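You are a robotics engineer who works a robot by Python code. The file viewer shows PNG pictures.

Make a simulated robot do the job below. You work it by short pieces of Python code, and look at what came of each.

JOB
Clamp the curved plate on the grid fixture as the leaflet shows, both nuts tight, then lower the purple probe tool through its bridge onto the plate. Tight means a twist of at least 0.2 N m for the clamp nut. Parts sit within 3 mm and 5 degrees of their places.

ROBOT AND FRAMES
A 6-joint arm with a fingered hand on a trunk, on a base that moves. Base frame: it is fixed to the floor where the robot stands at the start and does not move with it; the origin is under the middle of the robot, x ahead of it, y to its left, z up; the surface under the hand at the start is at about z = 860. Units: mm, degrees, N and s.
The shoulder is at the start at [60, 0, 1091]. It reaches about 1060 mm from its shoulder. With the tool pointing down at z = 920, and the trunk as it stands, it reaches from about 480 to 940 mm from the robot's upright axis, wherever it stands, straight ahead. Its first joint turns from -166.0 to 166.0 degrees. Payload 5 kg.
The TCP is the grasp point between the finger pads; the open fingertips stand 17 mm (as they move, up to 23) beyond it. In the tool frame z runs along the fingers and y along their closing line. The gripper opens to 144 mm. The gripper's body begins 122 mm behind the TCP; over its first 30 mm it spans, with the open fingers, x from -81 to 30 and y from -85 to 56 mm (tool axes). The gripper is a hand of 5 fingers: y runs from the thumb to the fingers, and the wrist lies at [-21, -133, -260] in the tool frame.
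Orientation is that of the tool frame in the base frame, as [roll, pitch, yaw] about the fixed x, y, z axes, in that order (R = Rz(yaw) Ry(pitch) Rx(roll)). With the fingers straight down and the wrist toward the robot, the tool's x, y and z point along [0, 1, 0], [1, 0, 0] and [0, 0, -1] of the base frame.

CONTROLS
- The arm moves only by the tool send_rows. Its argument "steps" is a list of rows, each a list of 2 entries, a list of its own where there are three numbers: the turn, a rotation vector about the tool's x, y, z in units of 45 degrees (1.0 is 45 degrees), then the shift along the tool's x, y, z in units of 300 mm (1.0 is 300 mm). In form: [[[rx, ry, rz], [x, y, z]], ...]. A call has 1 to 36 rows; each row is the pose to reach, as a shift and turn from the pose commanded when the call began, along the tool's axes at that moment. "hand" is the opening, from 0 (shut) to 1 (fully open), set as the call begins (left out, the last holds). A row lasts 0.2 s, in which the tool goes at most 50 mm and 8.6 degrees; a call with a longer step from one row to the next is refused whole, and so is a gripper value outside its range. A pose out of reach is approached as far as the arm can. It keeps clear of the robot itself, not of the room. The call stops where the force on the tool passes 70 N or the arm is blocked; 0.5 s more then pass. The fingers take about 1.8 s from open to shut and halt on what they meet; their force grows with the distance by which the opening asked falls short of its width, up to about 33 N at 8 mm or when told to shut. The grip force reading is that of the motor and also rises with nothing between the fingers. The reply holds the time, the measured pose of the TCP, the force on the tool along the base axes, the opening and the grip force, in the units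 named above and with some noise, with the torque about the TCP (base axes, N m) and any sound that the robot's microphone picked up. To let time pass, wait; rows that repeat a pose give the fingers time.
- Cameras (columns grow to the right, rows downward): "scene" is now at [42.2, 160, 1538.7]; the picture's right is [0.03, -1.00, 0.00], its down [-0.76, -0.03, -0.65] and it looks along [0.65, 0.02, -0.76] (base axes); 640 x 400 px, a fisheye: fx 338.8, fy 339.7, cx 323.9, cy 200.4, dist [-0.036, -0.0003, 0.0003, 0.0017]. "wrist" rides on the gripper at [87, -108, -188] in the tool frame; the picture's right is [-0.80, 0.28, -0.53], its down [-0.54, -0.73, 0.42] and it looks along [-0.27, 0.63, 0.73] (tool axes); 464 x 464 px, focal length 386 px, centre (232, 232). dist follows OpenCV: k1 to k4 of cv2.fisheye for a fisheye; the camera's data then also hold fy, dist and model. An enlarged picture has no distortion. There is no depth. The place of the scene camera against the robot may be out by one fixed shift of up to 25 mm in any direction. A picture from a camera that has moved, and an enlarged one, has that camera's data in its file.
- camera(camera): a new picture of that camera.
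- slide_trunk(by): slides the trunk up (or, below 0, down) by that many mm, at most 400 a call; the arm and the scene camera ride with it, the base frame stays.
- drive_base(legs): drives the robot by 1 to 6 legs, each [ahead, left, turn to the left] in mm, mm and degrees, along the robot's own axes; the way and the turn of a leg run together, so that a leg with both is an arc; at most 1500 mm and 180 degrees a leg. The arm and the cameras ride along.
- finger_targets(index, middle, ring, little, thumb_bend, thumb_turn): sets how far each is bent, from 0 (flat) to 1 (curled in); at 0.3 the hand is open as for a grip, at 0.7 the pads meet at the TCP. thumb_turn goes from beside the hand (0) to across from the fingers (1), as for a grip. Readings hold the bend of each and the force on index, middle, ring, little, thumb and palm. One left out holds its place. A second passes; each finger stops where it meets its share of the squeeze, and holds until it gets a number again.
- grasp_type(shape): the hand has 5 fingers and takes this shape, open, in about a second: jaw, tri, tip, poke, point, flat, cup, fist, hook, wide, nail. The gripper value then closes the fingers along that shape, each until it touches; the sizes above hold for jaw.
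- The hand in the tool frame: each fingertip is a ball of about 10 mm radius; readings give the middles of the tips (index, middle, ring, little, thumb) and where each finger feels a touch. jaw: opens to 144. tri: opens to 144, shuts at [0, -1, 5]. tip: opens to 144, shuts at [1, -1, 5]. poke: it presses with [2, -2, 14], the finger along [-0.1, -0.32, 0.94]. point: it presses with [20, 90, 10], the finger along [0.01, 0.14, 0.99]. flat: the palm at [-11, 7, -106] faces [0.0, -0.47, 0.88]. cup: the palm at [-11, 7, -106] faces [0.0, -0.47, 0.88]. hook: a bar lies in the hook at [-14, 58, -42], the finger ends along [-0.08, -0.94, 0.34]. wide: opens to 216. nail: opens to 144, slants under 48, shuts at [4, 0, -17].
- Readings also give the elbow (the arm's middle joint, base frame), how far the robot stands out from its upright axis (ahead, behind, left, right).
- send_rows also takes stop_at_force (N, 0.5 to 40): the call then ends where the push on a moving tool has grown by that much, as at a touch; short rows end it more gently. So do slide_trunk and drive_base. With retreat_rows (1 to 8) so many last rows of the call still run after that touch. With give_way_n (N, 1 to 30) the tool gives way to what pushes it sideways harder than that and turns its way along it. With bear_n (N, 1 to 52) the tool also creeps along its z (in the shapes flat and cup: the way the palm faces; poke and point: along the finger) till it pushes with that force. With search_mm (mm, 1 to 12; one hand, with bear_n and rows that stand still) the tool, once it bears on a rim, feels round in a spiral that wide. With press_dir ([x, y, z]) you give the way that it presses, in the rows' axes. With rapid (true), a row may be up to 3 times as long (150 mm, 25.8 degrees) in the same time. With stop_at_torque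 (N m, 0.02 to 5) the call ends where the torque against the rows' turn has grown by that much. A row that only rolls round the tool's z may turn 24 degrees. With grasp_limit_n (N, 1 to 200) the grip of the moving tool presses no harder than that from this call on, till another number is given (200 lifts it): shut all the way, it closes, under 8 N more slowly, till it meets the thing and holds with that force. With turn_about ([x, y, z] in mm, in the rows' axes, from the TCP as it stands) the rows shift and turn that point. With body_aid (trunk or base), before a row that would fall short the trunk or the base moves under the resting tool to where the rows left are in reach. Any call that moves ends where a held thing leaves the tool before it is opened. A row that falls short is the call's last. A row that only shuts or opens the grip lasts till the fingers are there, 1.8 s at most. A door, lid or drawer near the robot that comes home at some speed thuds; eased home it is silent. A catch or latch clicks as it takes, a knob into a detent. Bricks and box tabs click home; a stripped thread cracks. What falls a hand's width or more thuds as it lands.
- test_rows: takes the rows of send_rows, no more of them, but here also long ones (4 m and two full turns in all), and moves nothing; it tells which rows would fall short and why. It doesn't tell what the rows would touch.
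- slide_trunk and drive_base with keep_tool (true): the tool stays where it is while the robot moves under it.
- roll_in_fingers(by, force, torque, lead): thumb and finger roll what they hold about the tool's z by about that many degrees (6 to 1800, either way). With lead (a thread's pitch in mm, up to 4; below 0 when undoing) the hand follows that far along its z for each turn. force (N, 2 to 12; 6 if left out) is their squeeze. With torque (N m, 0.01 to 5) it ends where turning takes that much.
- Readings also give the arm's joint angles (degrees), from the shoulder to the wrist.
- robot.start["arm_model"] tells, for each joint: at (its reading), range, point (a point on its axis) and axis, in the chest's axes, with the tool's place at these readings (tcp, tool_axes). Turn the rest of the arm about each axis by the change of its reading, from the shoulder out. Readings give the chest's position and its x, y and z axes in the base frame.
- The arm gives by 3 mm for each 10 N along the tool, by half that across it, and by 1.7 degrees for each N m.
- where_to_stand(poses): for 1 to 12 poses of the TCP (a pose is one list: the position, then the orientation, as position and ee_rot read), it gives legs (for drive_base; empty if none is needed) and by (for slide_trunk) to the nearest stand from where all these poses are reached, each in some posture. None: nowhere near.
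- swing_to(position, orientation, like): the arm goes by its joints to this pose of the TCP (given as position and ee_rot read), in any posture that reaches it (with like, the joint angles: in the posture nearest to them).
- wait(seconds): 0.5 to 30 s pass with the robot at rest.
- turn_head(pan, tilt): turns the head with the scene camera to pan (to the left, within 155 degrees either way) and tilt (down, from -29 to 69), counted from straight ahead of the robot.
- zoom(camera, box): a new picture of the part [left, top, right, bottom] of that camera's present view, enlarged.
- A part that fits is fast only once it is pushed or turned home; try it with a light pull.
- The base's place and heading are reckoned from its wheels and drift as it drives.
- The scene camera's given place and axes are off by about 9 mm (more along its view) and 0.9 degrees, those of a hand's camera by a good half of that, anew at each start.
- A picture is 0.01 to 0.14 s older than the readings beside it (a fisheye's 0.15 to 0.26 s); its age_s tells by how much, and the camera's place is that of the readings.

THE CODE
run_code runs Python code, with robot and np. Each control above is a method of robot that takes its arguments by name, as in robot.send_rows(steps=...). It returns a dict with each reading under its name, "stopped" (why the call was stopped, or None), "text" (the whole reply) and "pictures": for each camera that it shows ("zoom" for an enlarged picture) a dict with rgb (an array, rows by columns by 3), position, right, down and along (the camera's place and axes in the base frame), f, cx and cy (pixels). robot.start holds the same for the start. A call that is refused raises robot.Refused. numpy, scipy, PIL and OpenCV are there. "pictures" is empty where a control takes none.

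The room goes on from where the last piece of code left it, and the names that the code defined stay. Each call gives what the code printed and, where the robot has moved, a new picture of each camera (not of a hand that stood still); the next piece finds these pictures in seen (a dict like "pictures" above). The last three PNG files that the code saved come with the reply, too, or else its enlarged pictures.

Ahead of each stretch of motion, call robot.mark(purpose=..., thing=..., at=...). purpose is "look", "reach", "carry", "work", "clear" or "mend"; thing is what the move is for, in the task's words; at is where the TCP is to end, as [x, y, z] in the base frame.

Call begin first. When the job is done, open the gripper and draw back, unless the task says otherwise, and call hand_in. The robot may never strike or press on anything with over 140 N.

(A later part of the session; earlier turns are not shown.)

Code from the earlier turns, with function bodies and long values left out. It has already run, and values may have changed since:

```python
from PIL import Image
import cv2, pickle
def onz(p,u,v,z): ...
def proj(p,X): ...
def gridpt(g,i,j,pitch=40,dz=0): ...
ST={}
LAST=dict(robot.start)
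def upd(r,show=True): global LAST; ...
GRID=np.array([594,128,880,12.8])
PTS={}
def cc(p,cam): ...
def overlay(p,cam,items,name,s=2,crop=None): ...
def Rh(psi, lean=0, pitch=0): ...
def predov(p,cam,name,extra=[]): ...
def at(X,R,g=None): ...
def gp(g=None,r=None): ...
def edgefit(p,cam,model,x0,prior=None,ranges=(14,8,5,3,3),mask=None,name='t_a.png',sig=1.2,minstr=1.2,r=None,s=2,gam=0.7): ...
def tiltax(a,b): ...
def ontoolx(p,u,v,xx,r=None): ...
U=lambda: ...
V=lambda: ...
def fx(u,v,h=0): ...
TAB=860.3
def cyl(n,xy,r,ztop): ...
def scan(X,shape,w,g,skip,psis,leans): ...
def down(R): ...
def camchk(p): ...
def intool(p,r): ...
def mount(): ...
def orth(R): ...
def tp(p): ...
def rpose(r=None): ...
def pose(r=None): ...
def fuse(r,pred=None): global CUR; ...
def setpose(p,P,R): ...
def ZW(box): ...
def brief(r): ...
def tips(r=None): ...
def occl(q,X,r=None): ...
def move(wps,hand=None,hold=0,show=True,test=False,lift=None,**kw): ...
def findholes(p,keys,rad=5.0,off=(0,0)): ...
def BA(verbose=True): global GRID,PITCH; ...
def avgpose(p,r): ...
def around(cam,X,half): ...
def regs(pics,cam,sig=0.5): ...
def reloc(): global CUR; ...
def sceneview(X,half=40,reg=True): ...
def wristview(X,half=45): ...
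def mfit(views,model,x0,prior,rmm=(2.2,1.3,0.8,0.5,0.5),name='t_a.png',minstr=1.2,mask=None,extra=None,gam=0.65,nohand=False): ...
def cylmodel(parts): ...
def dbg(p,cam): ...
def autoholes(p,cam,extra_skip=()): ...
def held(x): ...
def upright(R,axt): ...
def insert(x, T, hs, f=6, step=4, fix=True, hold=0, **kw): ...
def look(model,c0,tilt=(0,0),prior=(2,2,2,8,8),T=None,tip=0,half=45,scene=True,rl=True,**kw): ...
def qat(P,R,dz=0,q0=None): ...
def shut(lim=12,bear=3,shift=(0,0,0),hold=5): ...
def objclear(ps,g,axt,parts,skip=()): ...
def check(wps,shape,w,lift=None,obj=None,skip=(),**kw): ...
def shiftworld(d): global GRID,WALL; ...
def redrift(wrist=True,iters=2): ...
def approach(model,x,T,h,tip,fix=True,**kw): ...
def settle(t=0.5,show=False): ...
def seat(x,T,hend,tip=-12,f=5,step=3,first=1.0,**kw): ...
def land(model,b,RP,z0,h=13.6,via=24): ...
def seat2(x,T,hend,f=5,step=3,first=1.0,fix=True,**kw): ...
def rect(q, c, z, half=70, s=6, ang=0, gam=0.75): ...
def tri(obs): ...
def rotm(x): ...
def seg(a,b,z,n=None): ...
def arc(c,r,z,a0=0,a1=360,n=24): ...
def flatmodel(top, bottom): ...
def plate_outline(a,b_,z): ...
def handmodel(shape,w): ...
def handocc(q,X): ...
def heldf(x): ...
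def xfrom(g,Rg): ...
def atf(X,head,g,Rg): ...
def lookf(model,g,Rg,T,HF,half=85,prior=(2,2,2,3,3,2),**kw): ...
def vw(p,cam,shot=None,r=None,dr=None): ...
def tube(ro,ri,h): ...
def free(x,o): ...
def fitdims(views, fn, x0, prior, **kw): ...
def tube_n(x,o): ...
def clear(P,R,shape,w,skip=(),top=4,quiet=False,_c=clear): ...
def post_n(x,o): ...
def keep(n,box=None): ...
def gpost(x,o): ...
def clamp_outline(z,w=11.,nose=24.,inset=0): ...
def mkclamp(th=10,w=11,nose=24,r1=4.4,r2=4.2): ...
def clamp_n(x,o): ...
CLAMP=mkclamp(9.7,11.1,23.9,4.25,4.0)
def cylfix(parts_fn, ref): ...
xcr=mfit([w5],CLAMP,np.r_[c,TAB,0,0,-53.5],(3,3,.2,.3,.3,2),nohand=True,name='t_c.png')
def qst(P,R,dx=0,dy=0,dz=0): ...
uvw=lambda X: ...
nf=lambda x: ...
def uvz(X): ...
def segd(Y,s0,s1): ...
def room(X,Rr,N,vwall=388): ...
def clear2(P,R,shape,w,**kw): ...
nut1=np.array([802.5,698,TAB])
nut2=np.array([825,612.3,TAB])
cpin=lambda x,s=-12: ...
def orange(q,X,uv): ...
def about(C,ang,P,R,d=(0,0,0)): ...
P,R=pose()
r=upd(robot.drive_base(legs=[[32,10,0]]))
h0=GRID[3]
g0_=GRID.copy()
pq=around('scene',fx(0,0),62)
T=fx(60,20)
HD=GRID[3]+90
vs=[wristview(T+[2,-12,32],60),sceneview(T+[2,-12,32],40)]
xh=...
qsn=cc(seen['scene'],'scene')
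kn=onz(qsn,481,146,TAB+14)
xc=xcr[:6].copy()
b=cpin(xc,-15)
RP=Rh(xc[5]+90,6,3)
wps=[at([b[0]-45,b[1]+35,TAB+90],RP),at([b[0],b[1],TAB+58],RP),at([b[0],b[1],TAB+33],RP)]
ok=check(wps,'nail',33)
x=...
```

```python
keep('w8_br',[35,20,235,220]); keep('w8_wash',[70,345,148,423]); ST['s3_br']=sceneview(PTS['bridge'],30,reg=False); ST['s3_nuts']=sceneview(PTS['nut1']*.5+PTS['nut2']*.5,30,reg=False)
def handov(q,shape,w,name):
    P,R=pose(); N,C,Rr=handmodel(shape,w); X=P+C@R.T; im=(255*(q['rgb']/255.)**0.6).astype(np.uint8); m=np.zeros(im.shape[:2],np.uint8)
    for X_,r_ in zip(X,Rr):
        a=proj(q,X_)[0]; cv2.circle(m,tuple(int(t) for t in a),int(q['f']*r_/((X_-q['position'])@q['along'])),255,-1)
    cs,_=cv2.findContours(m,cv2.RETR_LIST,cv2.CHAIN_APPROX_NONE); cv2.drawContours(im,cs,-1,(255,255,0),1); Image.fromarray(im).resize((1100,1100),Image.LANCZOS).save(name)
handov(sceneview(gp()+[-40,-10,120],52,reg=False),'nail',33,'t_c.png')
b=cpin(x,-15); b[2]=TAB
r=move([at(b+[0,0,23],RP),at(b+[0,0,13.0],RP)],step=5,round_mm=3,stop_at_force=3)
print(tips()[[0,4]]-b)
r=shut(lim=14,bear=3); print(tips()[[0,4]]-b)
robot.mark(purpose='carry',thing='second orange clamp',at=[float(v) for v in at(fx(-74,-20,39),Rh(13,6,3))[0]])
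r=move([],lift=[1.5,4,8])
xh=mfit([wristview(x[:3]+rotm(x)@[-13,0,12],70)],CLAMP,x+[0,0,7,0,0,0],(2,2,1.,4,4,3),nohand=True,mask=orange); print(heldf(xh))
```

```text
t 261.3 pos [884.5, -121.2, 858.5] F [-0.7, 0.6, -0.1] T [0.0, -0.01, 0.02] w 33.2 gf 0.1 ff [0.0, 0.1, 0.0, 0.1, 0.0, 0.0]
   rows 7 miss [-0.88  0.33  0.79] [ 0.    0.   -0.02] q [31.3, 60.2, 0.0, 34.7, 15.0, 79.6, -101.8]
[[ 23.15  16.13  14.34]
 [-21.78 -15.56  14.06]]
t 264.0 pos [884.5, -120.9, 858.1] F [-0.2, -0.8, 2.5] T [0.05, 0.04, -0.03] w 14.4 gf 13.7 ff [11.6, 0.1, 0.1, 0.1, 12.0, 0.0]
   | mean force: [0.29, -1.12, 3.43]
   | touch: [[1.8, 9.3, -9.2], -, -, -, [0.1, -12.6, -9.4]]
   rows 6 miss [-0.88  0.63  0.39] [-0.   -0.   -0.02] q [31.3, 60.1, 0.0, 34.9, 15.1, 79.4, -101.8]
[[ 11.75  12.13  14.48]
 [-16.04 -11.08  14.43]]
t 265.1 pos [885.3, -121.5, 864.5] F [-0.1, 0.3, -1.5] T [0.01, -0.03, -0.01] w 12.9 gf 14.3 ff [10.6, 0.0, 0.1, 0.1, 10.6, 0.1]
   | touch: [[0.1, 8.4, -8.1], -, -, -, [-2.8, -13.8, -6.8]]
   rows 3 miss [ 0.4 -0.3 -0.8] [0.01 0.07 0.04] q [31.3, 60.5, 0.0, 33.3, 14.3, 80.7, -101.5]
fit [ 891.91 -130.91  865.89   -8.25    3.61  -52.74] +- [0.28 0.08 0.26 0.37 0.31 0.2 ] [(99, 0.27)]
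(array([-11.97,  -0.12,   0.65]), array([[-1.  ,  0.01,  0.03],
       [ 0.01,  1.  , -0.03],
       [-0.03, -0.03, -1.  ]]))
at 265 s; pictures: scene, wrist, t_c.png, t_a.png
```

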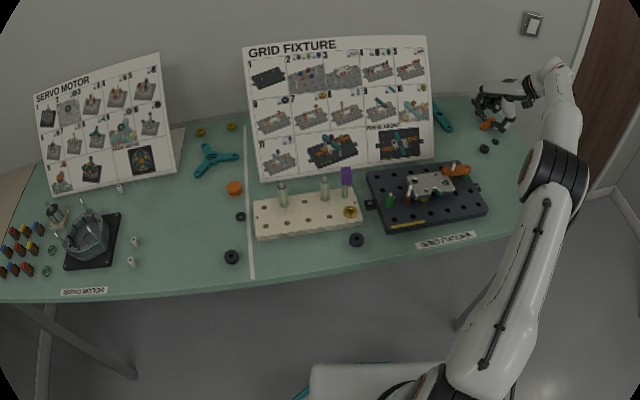

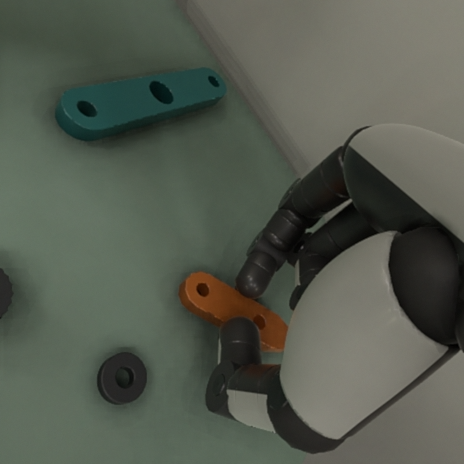

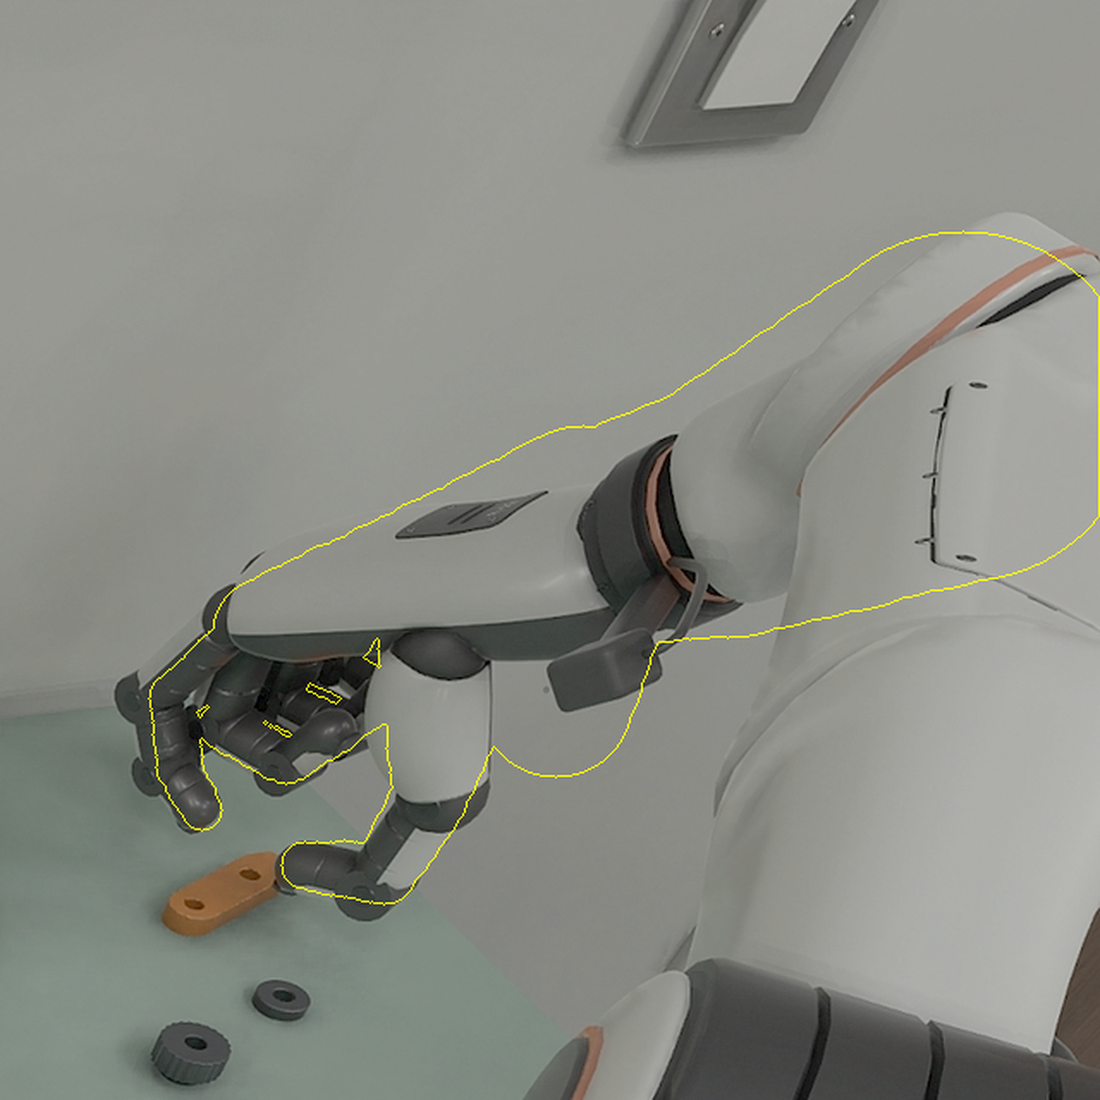

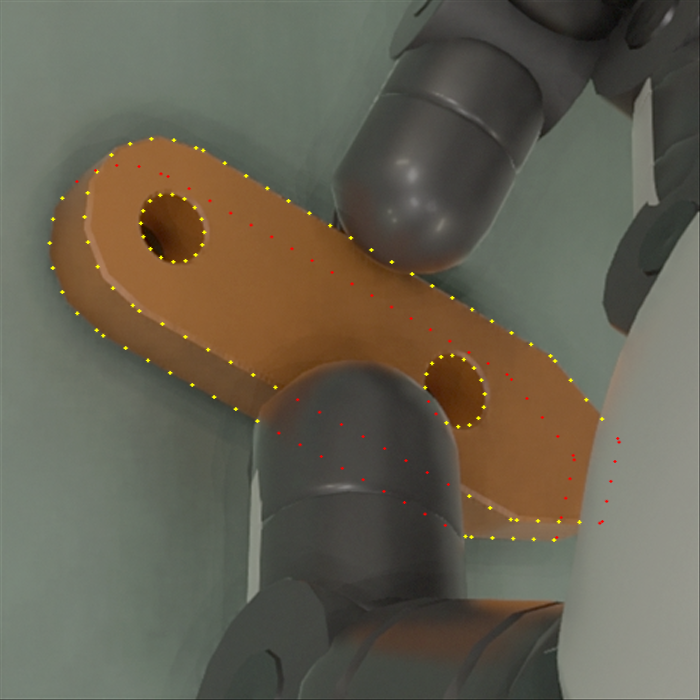

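```python
robot.mark(purpose='mend',thing='second orange clamp',at=[float(v) for v in at(b+[0,0,10.5],RP)[0]])
g,Rg=heldf(xh); c=gp(); RP=Rh(xh[5]+90,1,3)
r=move([at([c[0],c[1],c[2]-5.0],RP)],step=3,astep=2,stop_at_force=2.5)
c=gp()
r=move([at([c[0],c[1],c[2]],RP),at([c[0],c[1],TAB+9.5],RP)],minrows=7,hand=0.235,stop_at_force=3); settle()
print(tips()[[0,4]]-b)
x=mfit([wristview(x[:3]+rotm(x)@[-13,0,5],70)],CLAMP,np.r_[xh[:2],TAB,0,0,xh[5]],(3,3,.3,.5,.5,2),nohand=True,mask=orange,rmm=(3,2.2,1.5,1,.7,.5)); print(rotm(x).T@(gp()-x[:3]))
qhs=sceneview(gp()+[20,10,40],22,reg=False); qhw=keep('w9_hand',[215,130,375,290]); PH=pose()
Image.fromarray(np.hstack([(255*(q_['rgb']/255.)**0.55).astype(np.uint8) for q_ in (qhs,ST['w9_hand'])]) if qhs['rgb'].shape==qhw['rgb'].shape else np.hstack([cv2.resize((255*(q_['rgb']/255.)**0.55).astype(np.uint8),(640,640)) for q_ in (qhs,qhw)])).save('t_b.png'); print(qhs['rgb'].shape,qhw['rgb'].shape)
```

```text
t 266.7 pos [882.8, -119.5, 859.6] F [-0.7, 0.5, 0.5] T [-0.01, 0.01, 0.03] w 12.8 gf 13.8 ff [11.8, 0.1, 0.0, 0.0, 11.6, 0.0]
   | touch: [[-0.4, 8.3, -7.8], -, -, -, [-1.6, -12.8, -8.3]]
   rows 5 miss [-0.65  0.23 -0.13] [-0.48 -0.36 -0.28] q [31.8, 70.0, 0.0, 16.3, 9.3, 92.7, -100.1]
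t 268.9 pos [882.4, -119.8, 854.7] F [-0.6, -0.2, 0.3] T [-0.02, 0.03, 0.01] w 34.9 gf 0.1 ff [0.1, 0.0, 0.1, 0.0, 1.2, 0.1]
   | touch: [-, -, -, -, [2.6, -28.0, -6.1]]
   | stopped in row 7: the force on the tool changed by as much as was asked; the commanded pose now lies on the row's line, as far along as the tool got
   rows 7 miss [-0.95 -0.24  1.71] [-0.5  -0.5  -0.25] q [31.9, 74.8, 0.0, 8.5, 7.6, 96.7, -99.9]
[[ 20.86  18.09  12.67]
 [-23.98 -15.4   10.53]]
fit [ 888.9  -129.77  859.66   -0.66   -0.19  -51.41] +- [0.24 0.07 0.23 0.27 0.22 0.19] [(108, 0.28)]
[-16.33  -1.28  11.88]
(640, 640, 3) (464, 464, 3)
at 269 s; pictures: scene, wrist, t_a.png, t_b.png
```

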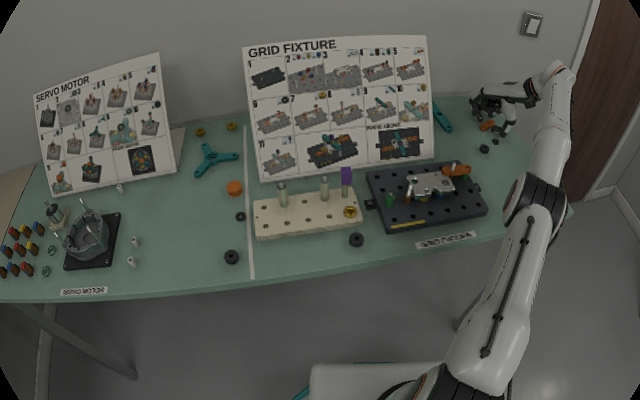

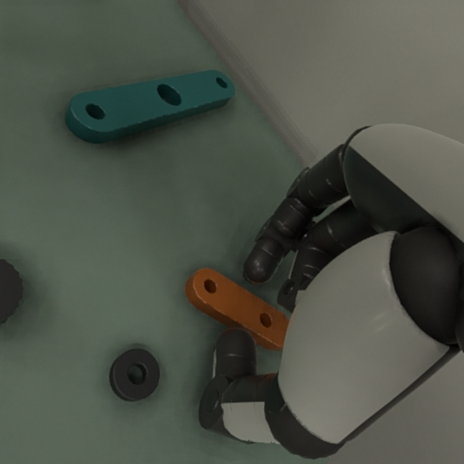

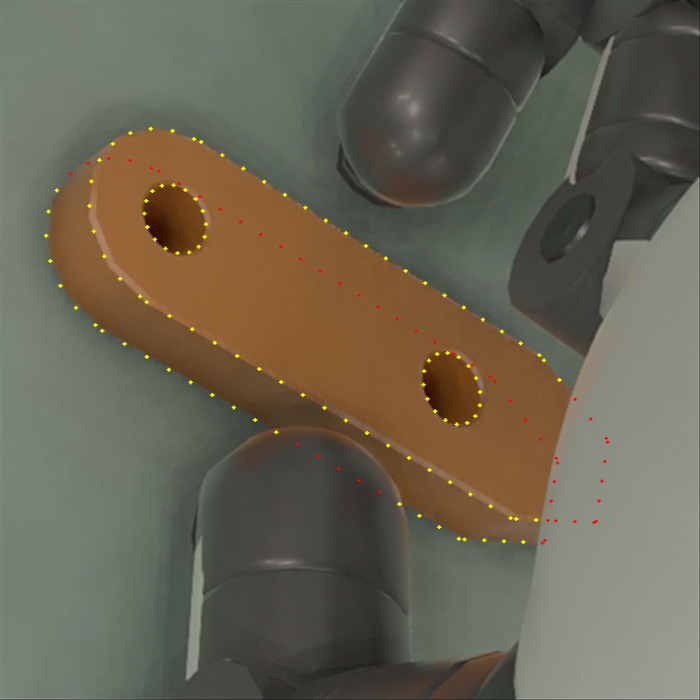

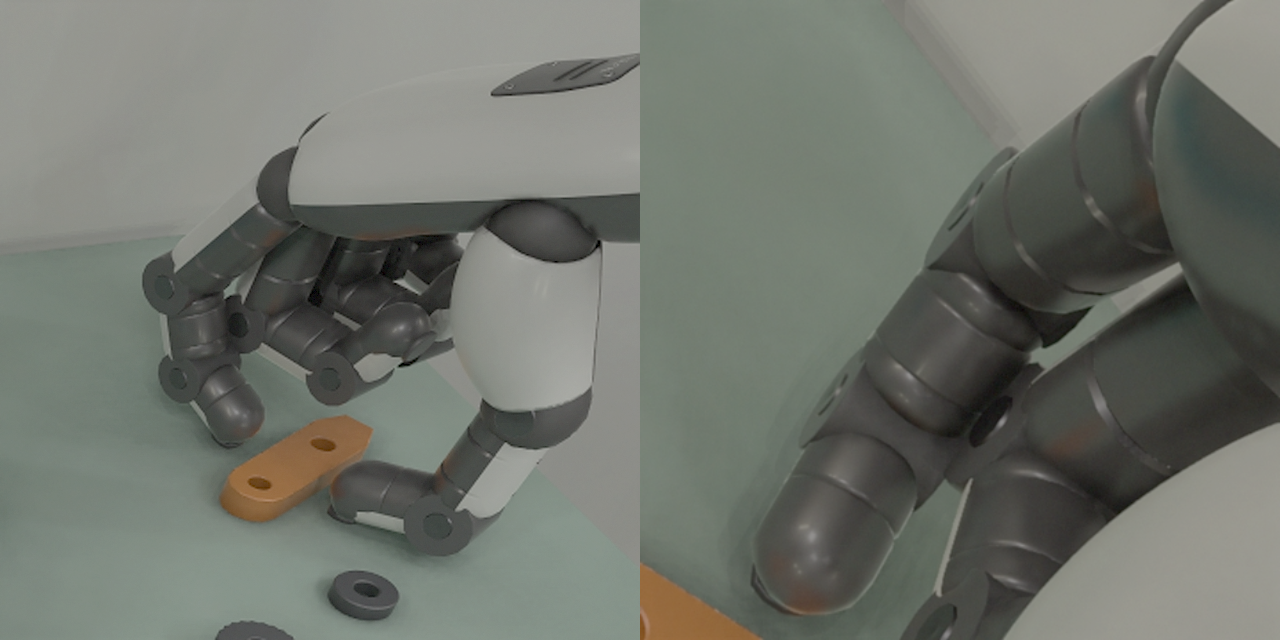

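```python
for n,(a,b_) in dict(PIP=((163,285),(235.6,150)),DIP=((178,378),(139.2,286.4)),mPIP=((238,324),(254.5,304.5)),mDIP=((328,378),(221,457))).items():
    X=tri([(qhs,*a),(qhw,*b_)]); print(n,PH[1].T@(X-PH[0]),proj(qhs,X)-a,proj(qhw,X)-b_)
print(LAST['fingertips'])
robot.mark(purpose='reach',thing='second orange clamp',at=[float(v) for v in pose()[0]])
r=shut(lim=14,bear=3,shift=(0.6,0.5,-0.8)); print(tips()[[0,4]]-b)
robot.mark(purpose='carry',thing='second orange clamp',at=[float(v) for v in at(fx(-74,-20,39),Rh(13,6,3))[0]])
P,R=pose()
r=move([(P+[-1,0.4,3],R),(P+[-5,2,8],R)],step=4,round_mm=1)
xh=mfit([wristview(x[:3]+rotm(x)@[-13,0,12],70)],CLAMP,x+[-5,2,7,0,0,0],(2,2,1.5,4,4,3),nohand=True,mask=orange,rmm=(3,2.2,1.5,1,.7,.5)); print(heldf(xh))
```

```text
PIP [ 13.37  72.17 -51.91] [[-0.09  0.7 ]] [[ 1.01 -0.65]]
DIP [ 10.49  52.73 -21.07] [[0.02 0.22]] [[ 0.28 -0.24]]
mPIP [ -6.75  48.35 -40.9 ] [[ 0.   -0.12]] [[-0.18  0.13]]
mDIP [ -6.84   8.72 -41.05] [[-0.11 -0.63]] [[-0.88  0.86]]
[[3.2, 27.7, -16.9], [-12.4, -4.5, -67.8], [-35.4, -9.8, -78.6], [-51.7, -10.7, -88.3], [3.5, -28.3, -17.8]]
t 271.2 pos [882.0, -118.6, 853.9] F [-1.0, -1.4, 2.3] T [0.0, 0.01, -0.01] w 16.0 gf 14.2 ff [11.5, 0.0, 0.0, 0.1, 12.4, 0.1]
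   | mean force: [-0.44, -0.54, 1.88]
   | touch: [[3.2, 9.4, -14.4], -, -, -, [2.1, -13.0, -13.7]]
   rows 6 miss [-1.05  0.7  -0.  ] [0.02 0.14 0.1 ] q [31.8, 74.9, 0.0, 8.4, 7.5, 96.8, -99.9]
[[ 10.82  12.52  10.7 ]
 [-18.05 -10.56  10.7 ]]
t 272.5 pos [877.8, -116.7, 862.0] F [0.0, 0.1, -1.3] T [-0.03, -0.03, -0.03] w 15.6 gf 14.0 ff [11.2, 0.1, 0.0, 0.0, 11.2, 0.1]
   | touch: [[3.0, 8.7, -14.4], -, -, -, [1.6, -12.9, -15.0]]
   rows 5 miss [ 0.4  -0.05  0.05] [-0.01 -0.07  0.  ] q [31.9, 66.3, 0.0, 23.4, 11.2, 90.1, -101.2]
fit [ 885.02 -127.15  866.05   -2.01    0.56  -51.08] +- [0.3  0.08 0.29 0.34 0.27 0.22] [(99, 0.27)]
(array([-13.09,  -0.06,  -3.73]), array([[-1.  ,  0.03,  0.  ],
       [ 0.03,  1.  ,  0.03],
       [ 0.  ,  0.03, -1.  ]]))
at 272 s; pictures: scene, wrist, t_a.png
```

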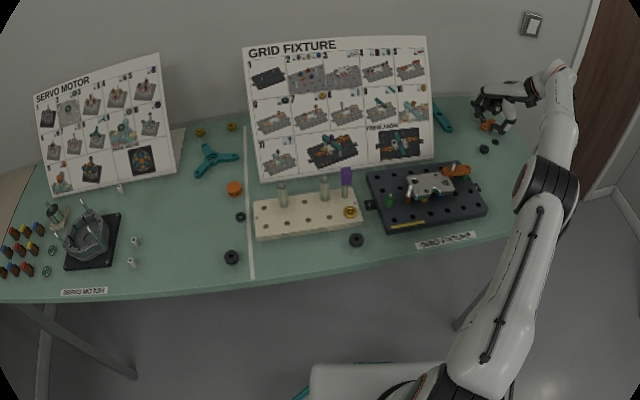

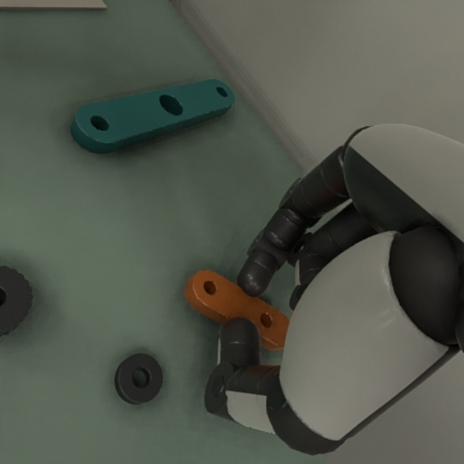

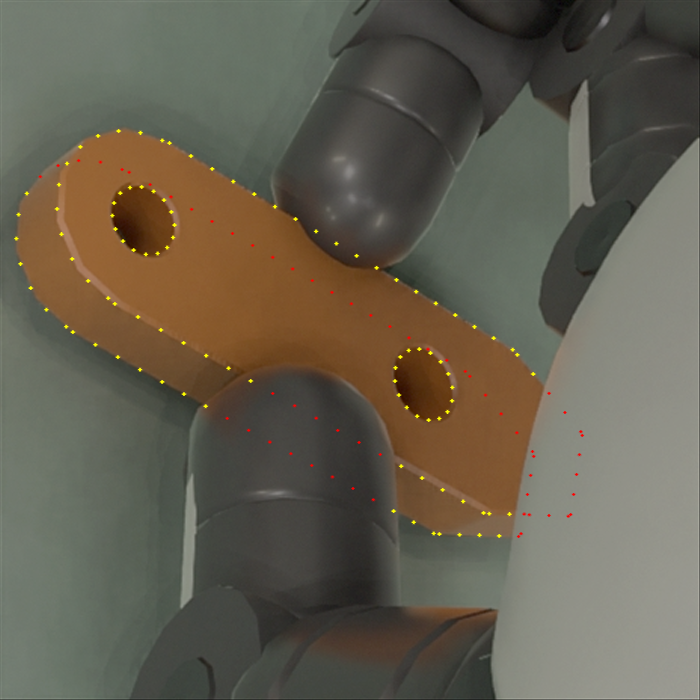

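```python
def handmodel(shape,w):
    C=[]
    def chain(n,pts,rs):
        for k in range(len(pts)-1):
            for t in np.linspace(0,1,7): C.append((n+str(k),np.array(pts[k])*(1-t)+np.array(pts[k+1])*t,rs[k]*(1-t)+rs[k+1]*t))
    f=float(np.clip((70-w)/22,0,1)) if shape=='nail' else 0.
    yi=w/2+10; yt=-(w/2+10.5); mix=lambda a,b_: np.array(a,float)*f+np.array(b_,float)*(1-f)
    chain('idx',mix([(3,yi,-16.5),(3,yi+23,-22),(4.5,yi*0.7+52,-52),(8,40,-98)],[(0.5,yi,6),(2,yi+16,-12),(5,yi*0.6+45,-47),(8,40,-98)]),[10,10,11,13])
    chain('th',mix([(3,yt,-18),(2,yt-31,-20),(2,yt*0.5-50,-75),(5,-40,-135)],[(0,yt,5),(1,yt-14,-26),(2,yt*0.5-40,-62),(5,-40,-135)]),[11,13.5,17,30])
    chain('mid',[(-12.5,-5,-67),(-14,8.7,-42.5),(-15,47,-42),(-16,35,-92)],[9.5,9,10.5,12])
    chain('ring',[(-35.5,-9.5,-78),(-36,3,-52),(-38,43,-48),(-39,33,-95)],[9.5,9.5,10.5,12])
    chain('lit',[(-51,-12,-88),(-55,0,-62),(-63,36,-58),(-68,25,-105)],[9.5,9.5,10.5,12])
    chain('palm',[(5,30,-108),(-58,20,-115),(-42,-40,-170),(-5,-40,-170),(-21,-80,-190),(-21,-133,-260)],[24,24,30,30,36,58])
    chain('cam',[(88,-122,-204),(20,-90,-205)],[28,12])
    return [c[0] for c in C],np.array([c[1] for c in C],float),np.array([c[2] for c in C])
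g,Rg=heldf(xh)
T=fx(-60,-20); HD=GRID[3]-90; P,R=pose()
E=atf(T+[0,0,58.5],HD,g,Rg)
wps=[(P+[-22,12,45],R),(P+[-110,70,100],R),(E[0]+[45,-45,36],E[1]),(E[0]+[0,0,24],E[1]),E]
ok=check(wps,'nail',16,obj=(g,np.array([0,0,-1.]),[(50,-1)]),round_mm=20)
if ok:
    r=move(wps,round_mm=20); settle()
    xh=lookf(CLAMP,g,Rg,T,HD,half=80,nohand=True,mask=orange,name='t_b.png')
```

```text
hand (16.3, 'studL', 'th0') at 66 / 67 end (16.3, 'studL', 'th0') obj (3.0, 'studL')
q min [   6.  -23.   28.    9.   37. -104.    0.] max [ 32.  63. 135.  23.  89. -41.   0.] end [  6. -22. 135.  11.  37. -41.   0.]
16 every row is in reach
t 276.6 pos [558.4, 195.3, 929.5] F [0.3, -0.5, -0.9] T [0.03, 0.02, 0.0] w 15.5 gf 14.1 ff [11.1, 0.0, 0.0, 0.0, 11.0, 0.0]
   | touch: [[2.5, 9.1, -13.8], -, -, -, [2.9, -13.4, -15.3]]
   rows 16 miss [-1.76 -0.23 -4.81] [-0.18 -0.15  0.11] q [6.5, -22.5, 0.0, 135.5, 12.1, 36.2, -41.9]
wrist holes 2 shot [-0.13  0.31  0.13  0.03 -0.01  0.  ] rms 0.08
  tool moved by [-0.09  0.42  0.13]
scene holes 6 shot [ 0.13 -0.07  0.08 -0.04 -0.   -0.03] rms 0.11
fit [558.85 183.99 935.6    1.51  -1.41 -75.93] +- [0.18 0.11 0.21 0.27 0.21 0.17] [(99, 0.44), (84, 0.27)]
  off [-3.66  1.33 56.07] tilt [ 1.51 -1.41] head 1.18 in tool [-11.64  -1.5   -5.94]
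at 277 s; pictures: scene, wrist, t_b.png
```

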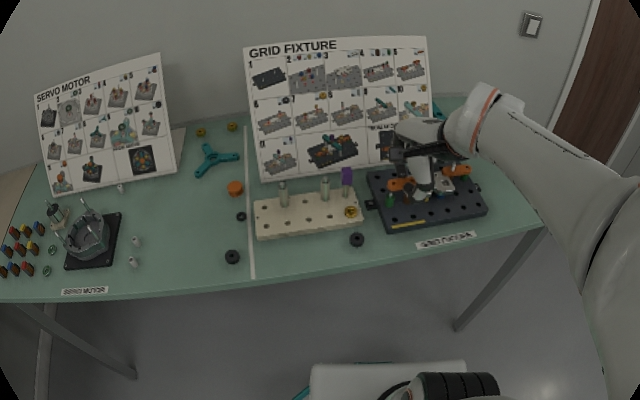

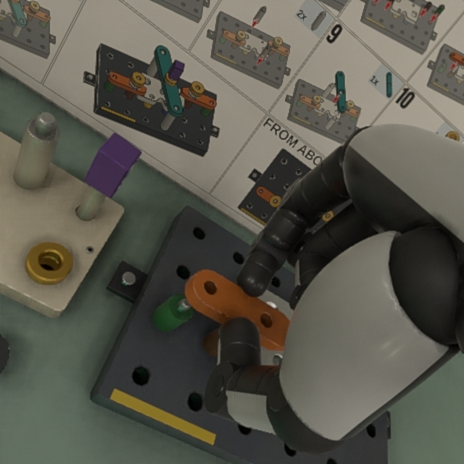

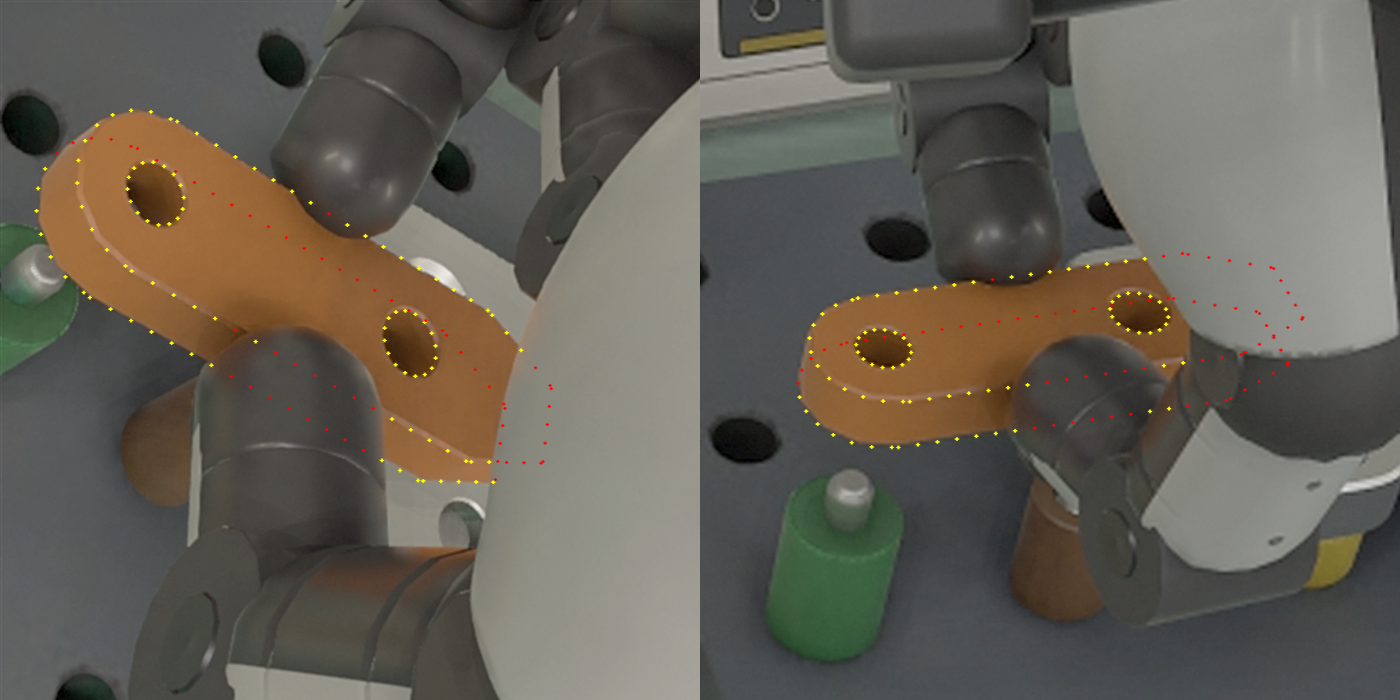

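```python
g,Rg=heldf(xh); z0=xh[2]-T[2]
r=move([atf(T+[-0.3,0,z0+0.6],HD,g,Rg),atf(T+[-0.3,0,35.5],HD,g,Rg)],step=3.5,astep=1.5,round_mm=0.4,stop_at_force=4)
settle(); xh=lookf(CLAMP,g,Rg,T,HD,half=80,nohand=True,mask=orange,name='t_b.png',prior=(2,2,1,3,3,2))
print('heel',xh[:3]+rotm(xh)@[-40,0,0]-fx(-100,-20))
```

```text
t 278.8 pos [563.8, 194.4, 927.9] F [-0.5, 1.7, -0.7] T [0.01, 0.0, -0.04] w 15.5 gf 14.1 ff [11.6, 0.0, 0.0, 0.0, 11.9, 0.0]
   | touch: [[3.3, 8.0, -14.2], -, -, -, [2.4, -13.0, -14.0]]
   | stopped in row 6: the force on the tool changed by as much as was asked; the commanded pose now lies on the row's line, as far along as the tool got
   rows 10 miss [ 1.78  0.15 19.09] [ 0.07 -0.16 -0.14] q [5.1, -22.8, 0.0, 136.6, 9.7, 32.2, -36.8]
wrist holes 6 shot [-0.02 -0.38 -0.37 -0.04  0.04 -0.01] rms 0.14
  tool moved by [-0.17 -0.54 -0.41]
scene holes 6 shot [ 0.58 -0.23 -0.29 -0.04 -0.01 -0.03] rms 0.14
fit [564.26 181.69 933.52  -1.1    2.3  -78.33] +- [0.19 0.12 0.21 0.27 0.25 0.19] [(98, 0.31), (75, 0.25)]
  off [ 1.76 -0.96 53.99] tilt [-1.1  2.3] head -1.22 in tool [-12.28  -1.13  -5.66]
heel [ 2.61 -0.82 52.26]
at 279 s; pictures: scene, wrist, t_b.png
```

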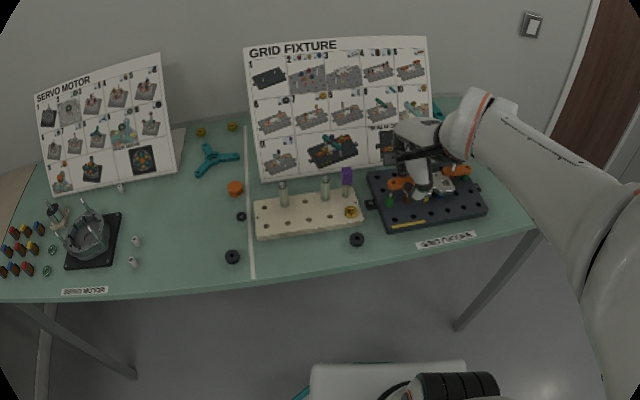

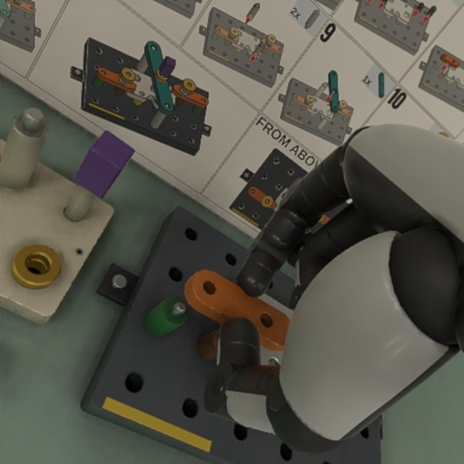

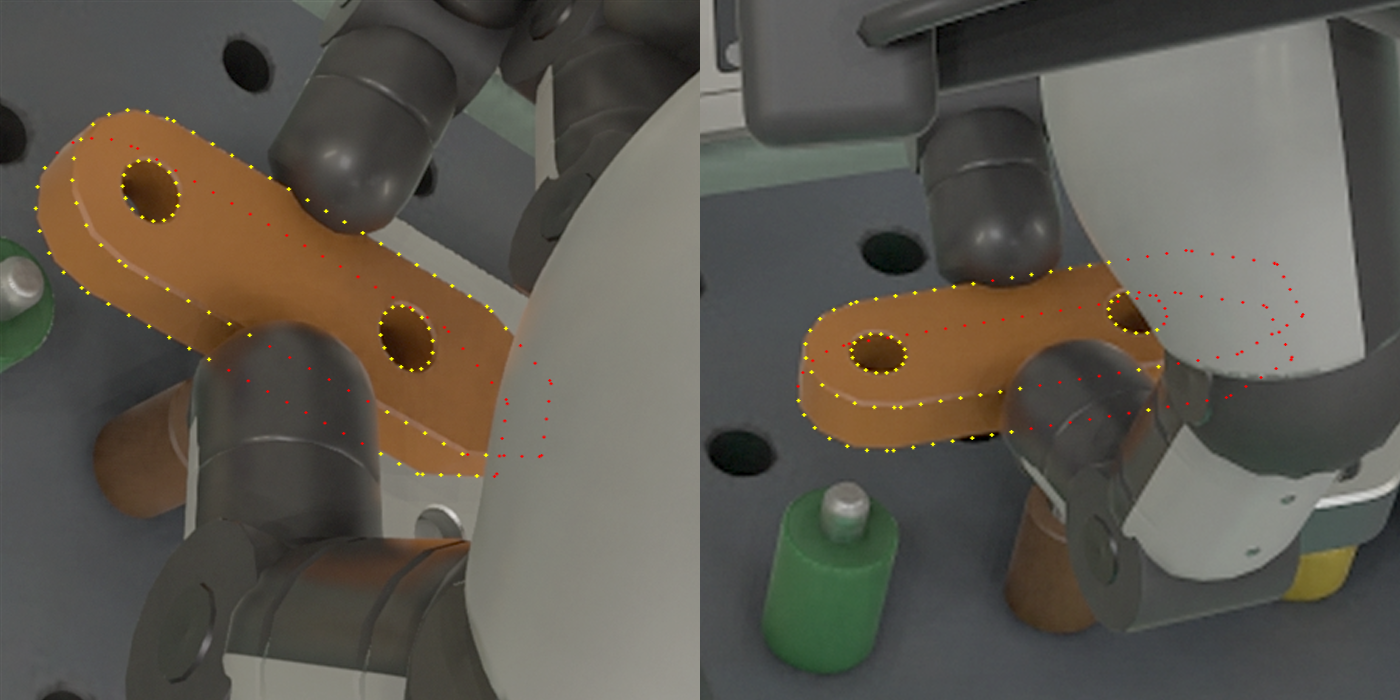

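```python
P,R=pose(); d=np.r_[-(xh[:2]-T[:2])*0.85,0]; g,Rg=heldf(xh)
r=move([(P+d+[0,0,0.7],R),(P+d+[0,0,-18],R)],step=3.2,round_mm=0.4,stop_at_force=4)
settle(); xh=lookf(CLAMP,g,Rg,T,HD,half=80,nohand=True,mask=orange,name='t_b.png',prior=(2,2,1,3,3,2))
print('heel',xh[:3]+rotm(xh)@[-40,0,0]-fx(-100,-20))
```

```text
t 281.3 pos [562.0, 194.9, 909.7] F [-0.7, 1.0, -1.7] T [-0.03, -0.04, 0.02] w 14.8 gf 13.8 ff [11.8, 0.0, 0.0, 0.0, 11.8, 0.0]
   | touch: [[2.3, 8.8, -13.9], -, -, -, [1.4, -13.3, -13.9]]
   rows 9 miss [-0.07  0.11  0.08] [0.04 0.03 0.06] q [5.1, -21.9, 0.0, 138.5, 12.4, 29.1, -38.1]
wrist holes 2 shot [ 0.37 -0.56 -0.2  -0.05  0.01 -0.03] rms 0.12
  tool moved by [ 0.3  -0.81 -0.15]
scene holes 5 shot [-0.05 -0.11  0.18 -0.04 -0.   -0.03] rms 0.08
fit [563.47 181.65 914.51  -1.13   2.02 -79.34] +- [0.2  0.13 0.24 0.28 0.28 0.21] [(94, 0.33), (71, 0.21)]
  off [ 0.97 -1.01 34.98] tilt [-1.13  2.02] head -2.23 in tool [-12.56  -0.69  -4.59]
heel [ 2.51 -0.72 33.45]
at 282 s; pictures: scene, wrist, t_b.png
```

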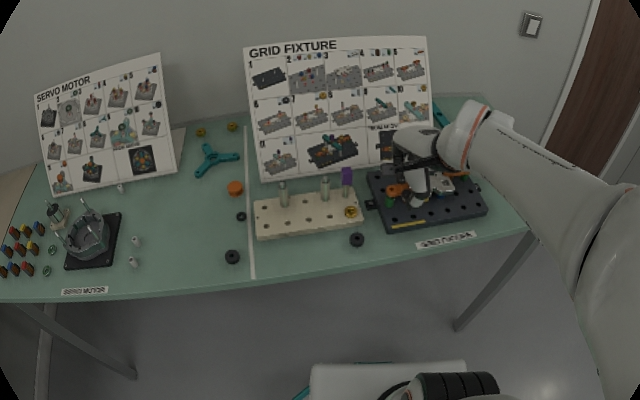

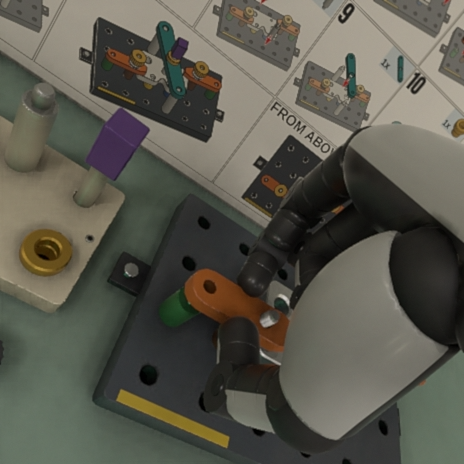

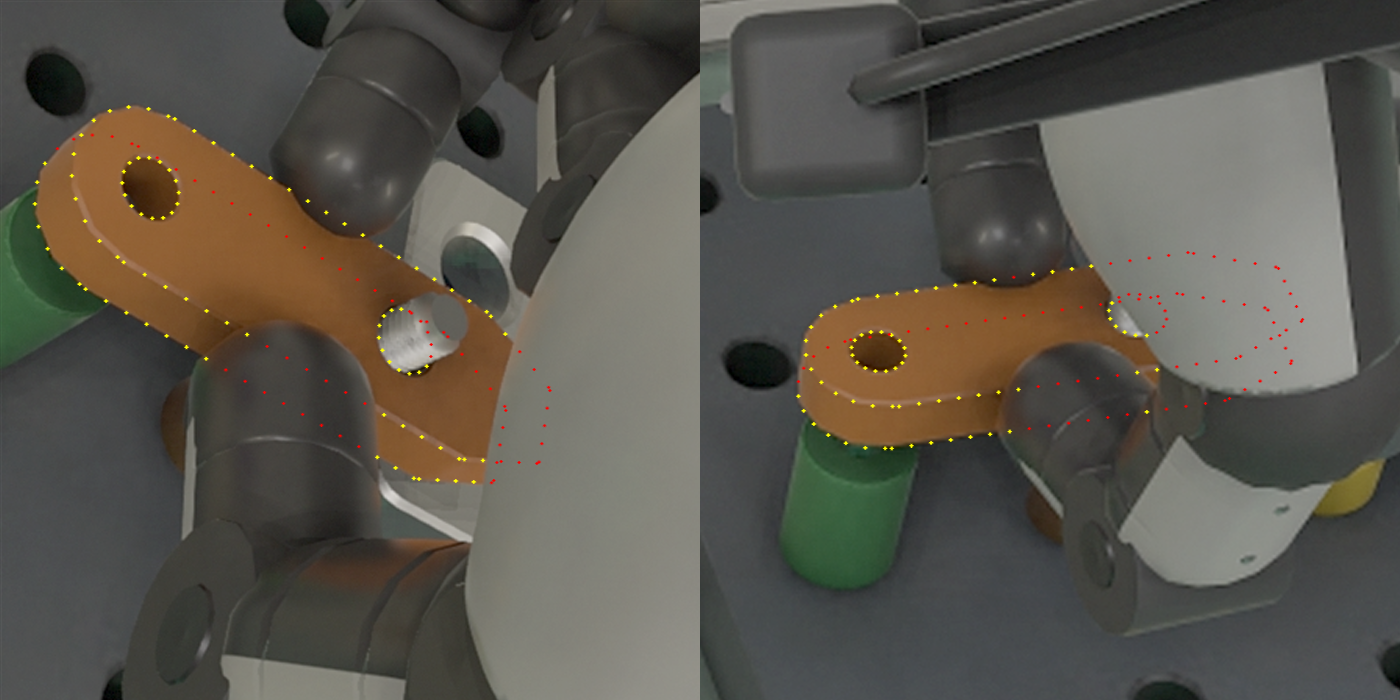

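```python
P,R=pose(); g,Rg=heldf(xh); P1,R1_=about(T,2.0,P,R,(-0.35,0.5,0))
r=move([(P1+[0,0,0.3],R1_),(P1+[0,0,-10.3],R1_)],step=2.5,astep=1.2,round_mm=0.4,stop_at_force=3.5)
settle(); xh=lookf(CLAMP,g,Rg,T,HD,half=80,nohand=True,mask=orange,name='t_b.png',prior=(2,2,1,4,4,2))
print('heel',xh[:3]+rotm(xh)@[-40,0,0]-fx(-100,-20))
```

```text
t 284.4 pos [562.3, 194.4, 900.5] F [-0.3, -2.8, 1.8] T [0.05, 0.02, 0.0] w 14.8 gf 14.0 ff [11.9, 0.0, 0.0, 0.0, 12.9, 0.0]
   | touch: [[3.5, 8.8, -14.3], -, -, -, [2.0, -12.7, -12.7]]
   | stopped in row 9: the force on the tool changed by as much as was asked; the commanded pose now lies on the row's line, as far along as the tool got
   rows 9 miss [ 0.76 -0.12  1.24] [-0.02 -0.06  0.16] q [5.8, -20.7, 0.0, 139.2, 17.8, 28.2, -45.0]
wrist holes 2 shot [ 0.18  0.56 -0.81  0.05  0.06 -0.  ] rms 0.165
  tool moved by [-0.02  0.72 -1.02]
scene holes 4 shot [ 0.04 -0.21  0.07 -0.04 -0.   -0.02] rms 0.085
fit [564.1  182.36 904.05  -1.23   0.95 -77.74] +- [0.22 0.14 0.26 0.3  0.31 0.22] [(90, 0.31), (73, 0.32)]
  off [ 1.59 -0.29 24.52] tilt [-1.23  0.95] head -0.63 in tool [-13.    -0.64  -4.2 ]
heel [ 2.03 -0.2  23.68]
at 285 s; pictures: scene, wrist, t_b.png
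```

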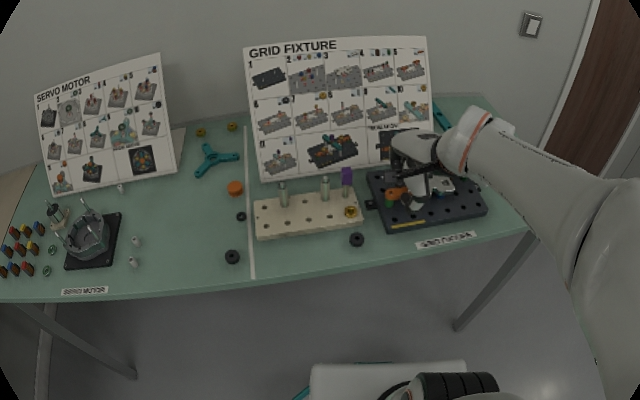

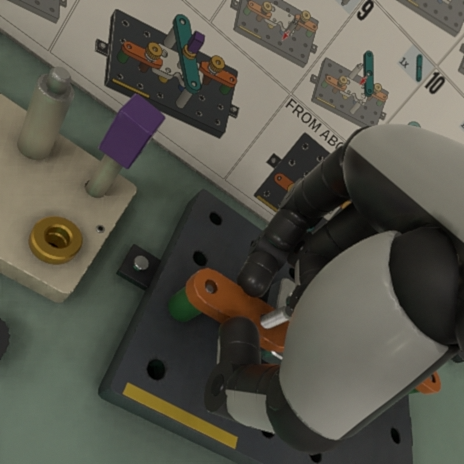

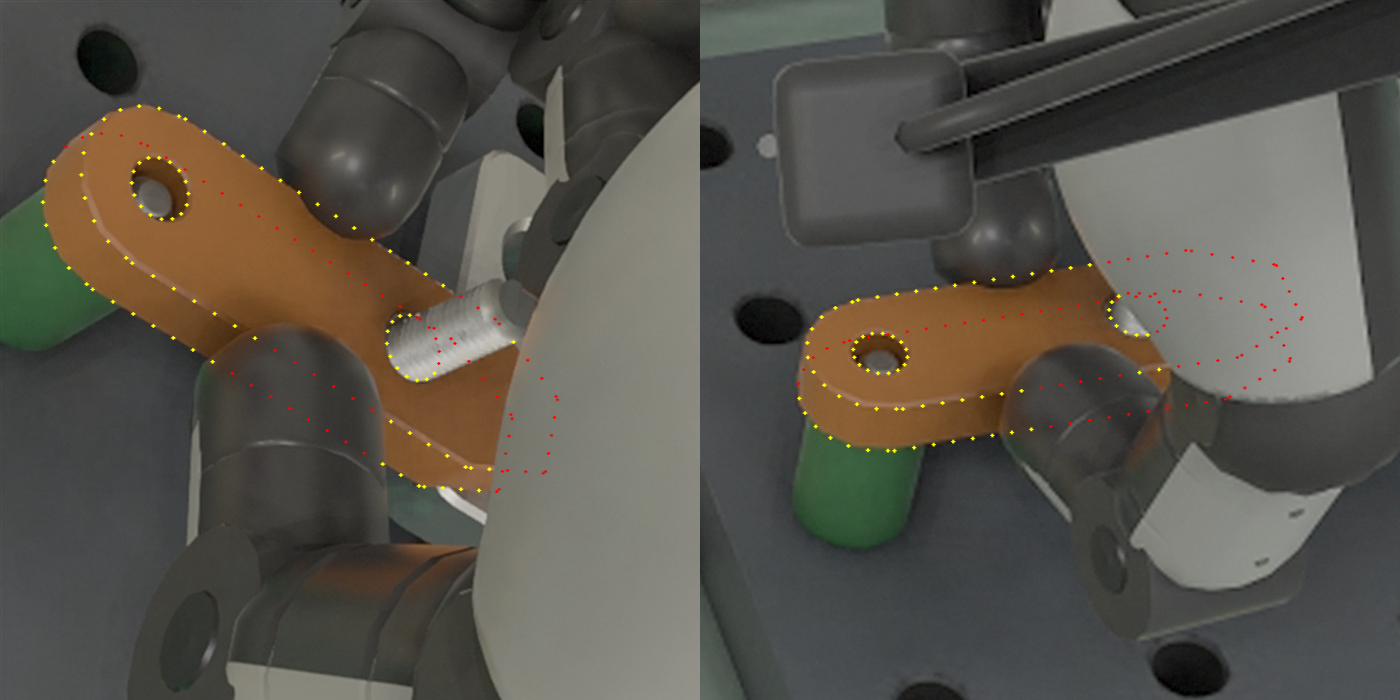

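```python
for k,u_ in enumerate((-45,-60,-75,-90,-100)): cyl('clampL'+'_'*k,fx(u_,-20),11,GRID[2]+35.2)
wf=lambda x:[(x[5],0.4,x[6]-0.4,0,1,1),(x[5]-0.3,x[6]-0.1,x[6],1,0,0),(x[7],x[6]-0.1,x[6],1,0,0)]
wash_n=cylfix(wf,wf([0]*5+[11,5,4.4]))
qs_=sceneview(PTS['washL'],reg=False); c=onz(cc(seen['scene'],'scene'),241,216,TAB+4); print(c)
xw=mfit([qs_,ST['w7_wash']],wash_n,np.r_[c[:2],TAB,0,0,11,5,4.4],(3,3,.3,.2,.2,.6,1,.5),nohand=True,rmm=(3,2.2,1.5,1,.7,.5))
xw2=mfit([ST['w8_wash']],wash_n,np.r_[PTS['washR'][:2],TAB,0,0,11,5,4.4],(3,3,.3,.2,.2,.6,1,.5),nohand=True,rmm=(3,2.2,1.5,1,.7,.5),name='t_b.png')
Image.fromarray(rect(sceneview(np.r_[c[:2],TAB]+[20,-20,0],45,reg=False),c,TAB+15,half=110,s=4,ang=GRID[3])).save('t_c.png')
```

```text
[526.26 524.59 864.3 ]
fit [526.8  522.27 860.56  -0.22  -0.07  11.23   4.89   4.38] +- [0.12 0.03 0.19 0.17 0.18 0.02 0.08 0.02] [(78, 0.69), (108, 0.47)]
fit [ 806.76 -120.32  860.28   -0.36    0.06   11.2     4.58    4.38] +- [0.13 0.03 0.3  0.17 0.18 0.02 0.09 0.02] [(106, 0.5)]
at 285 s; pictures: t_a.png, t_b.png, t_c.png
```

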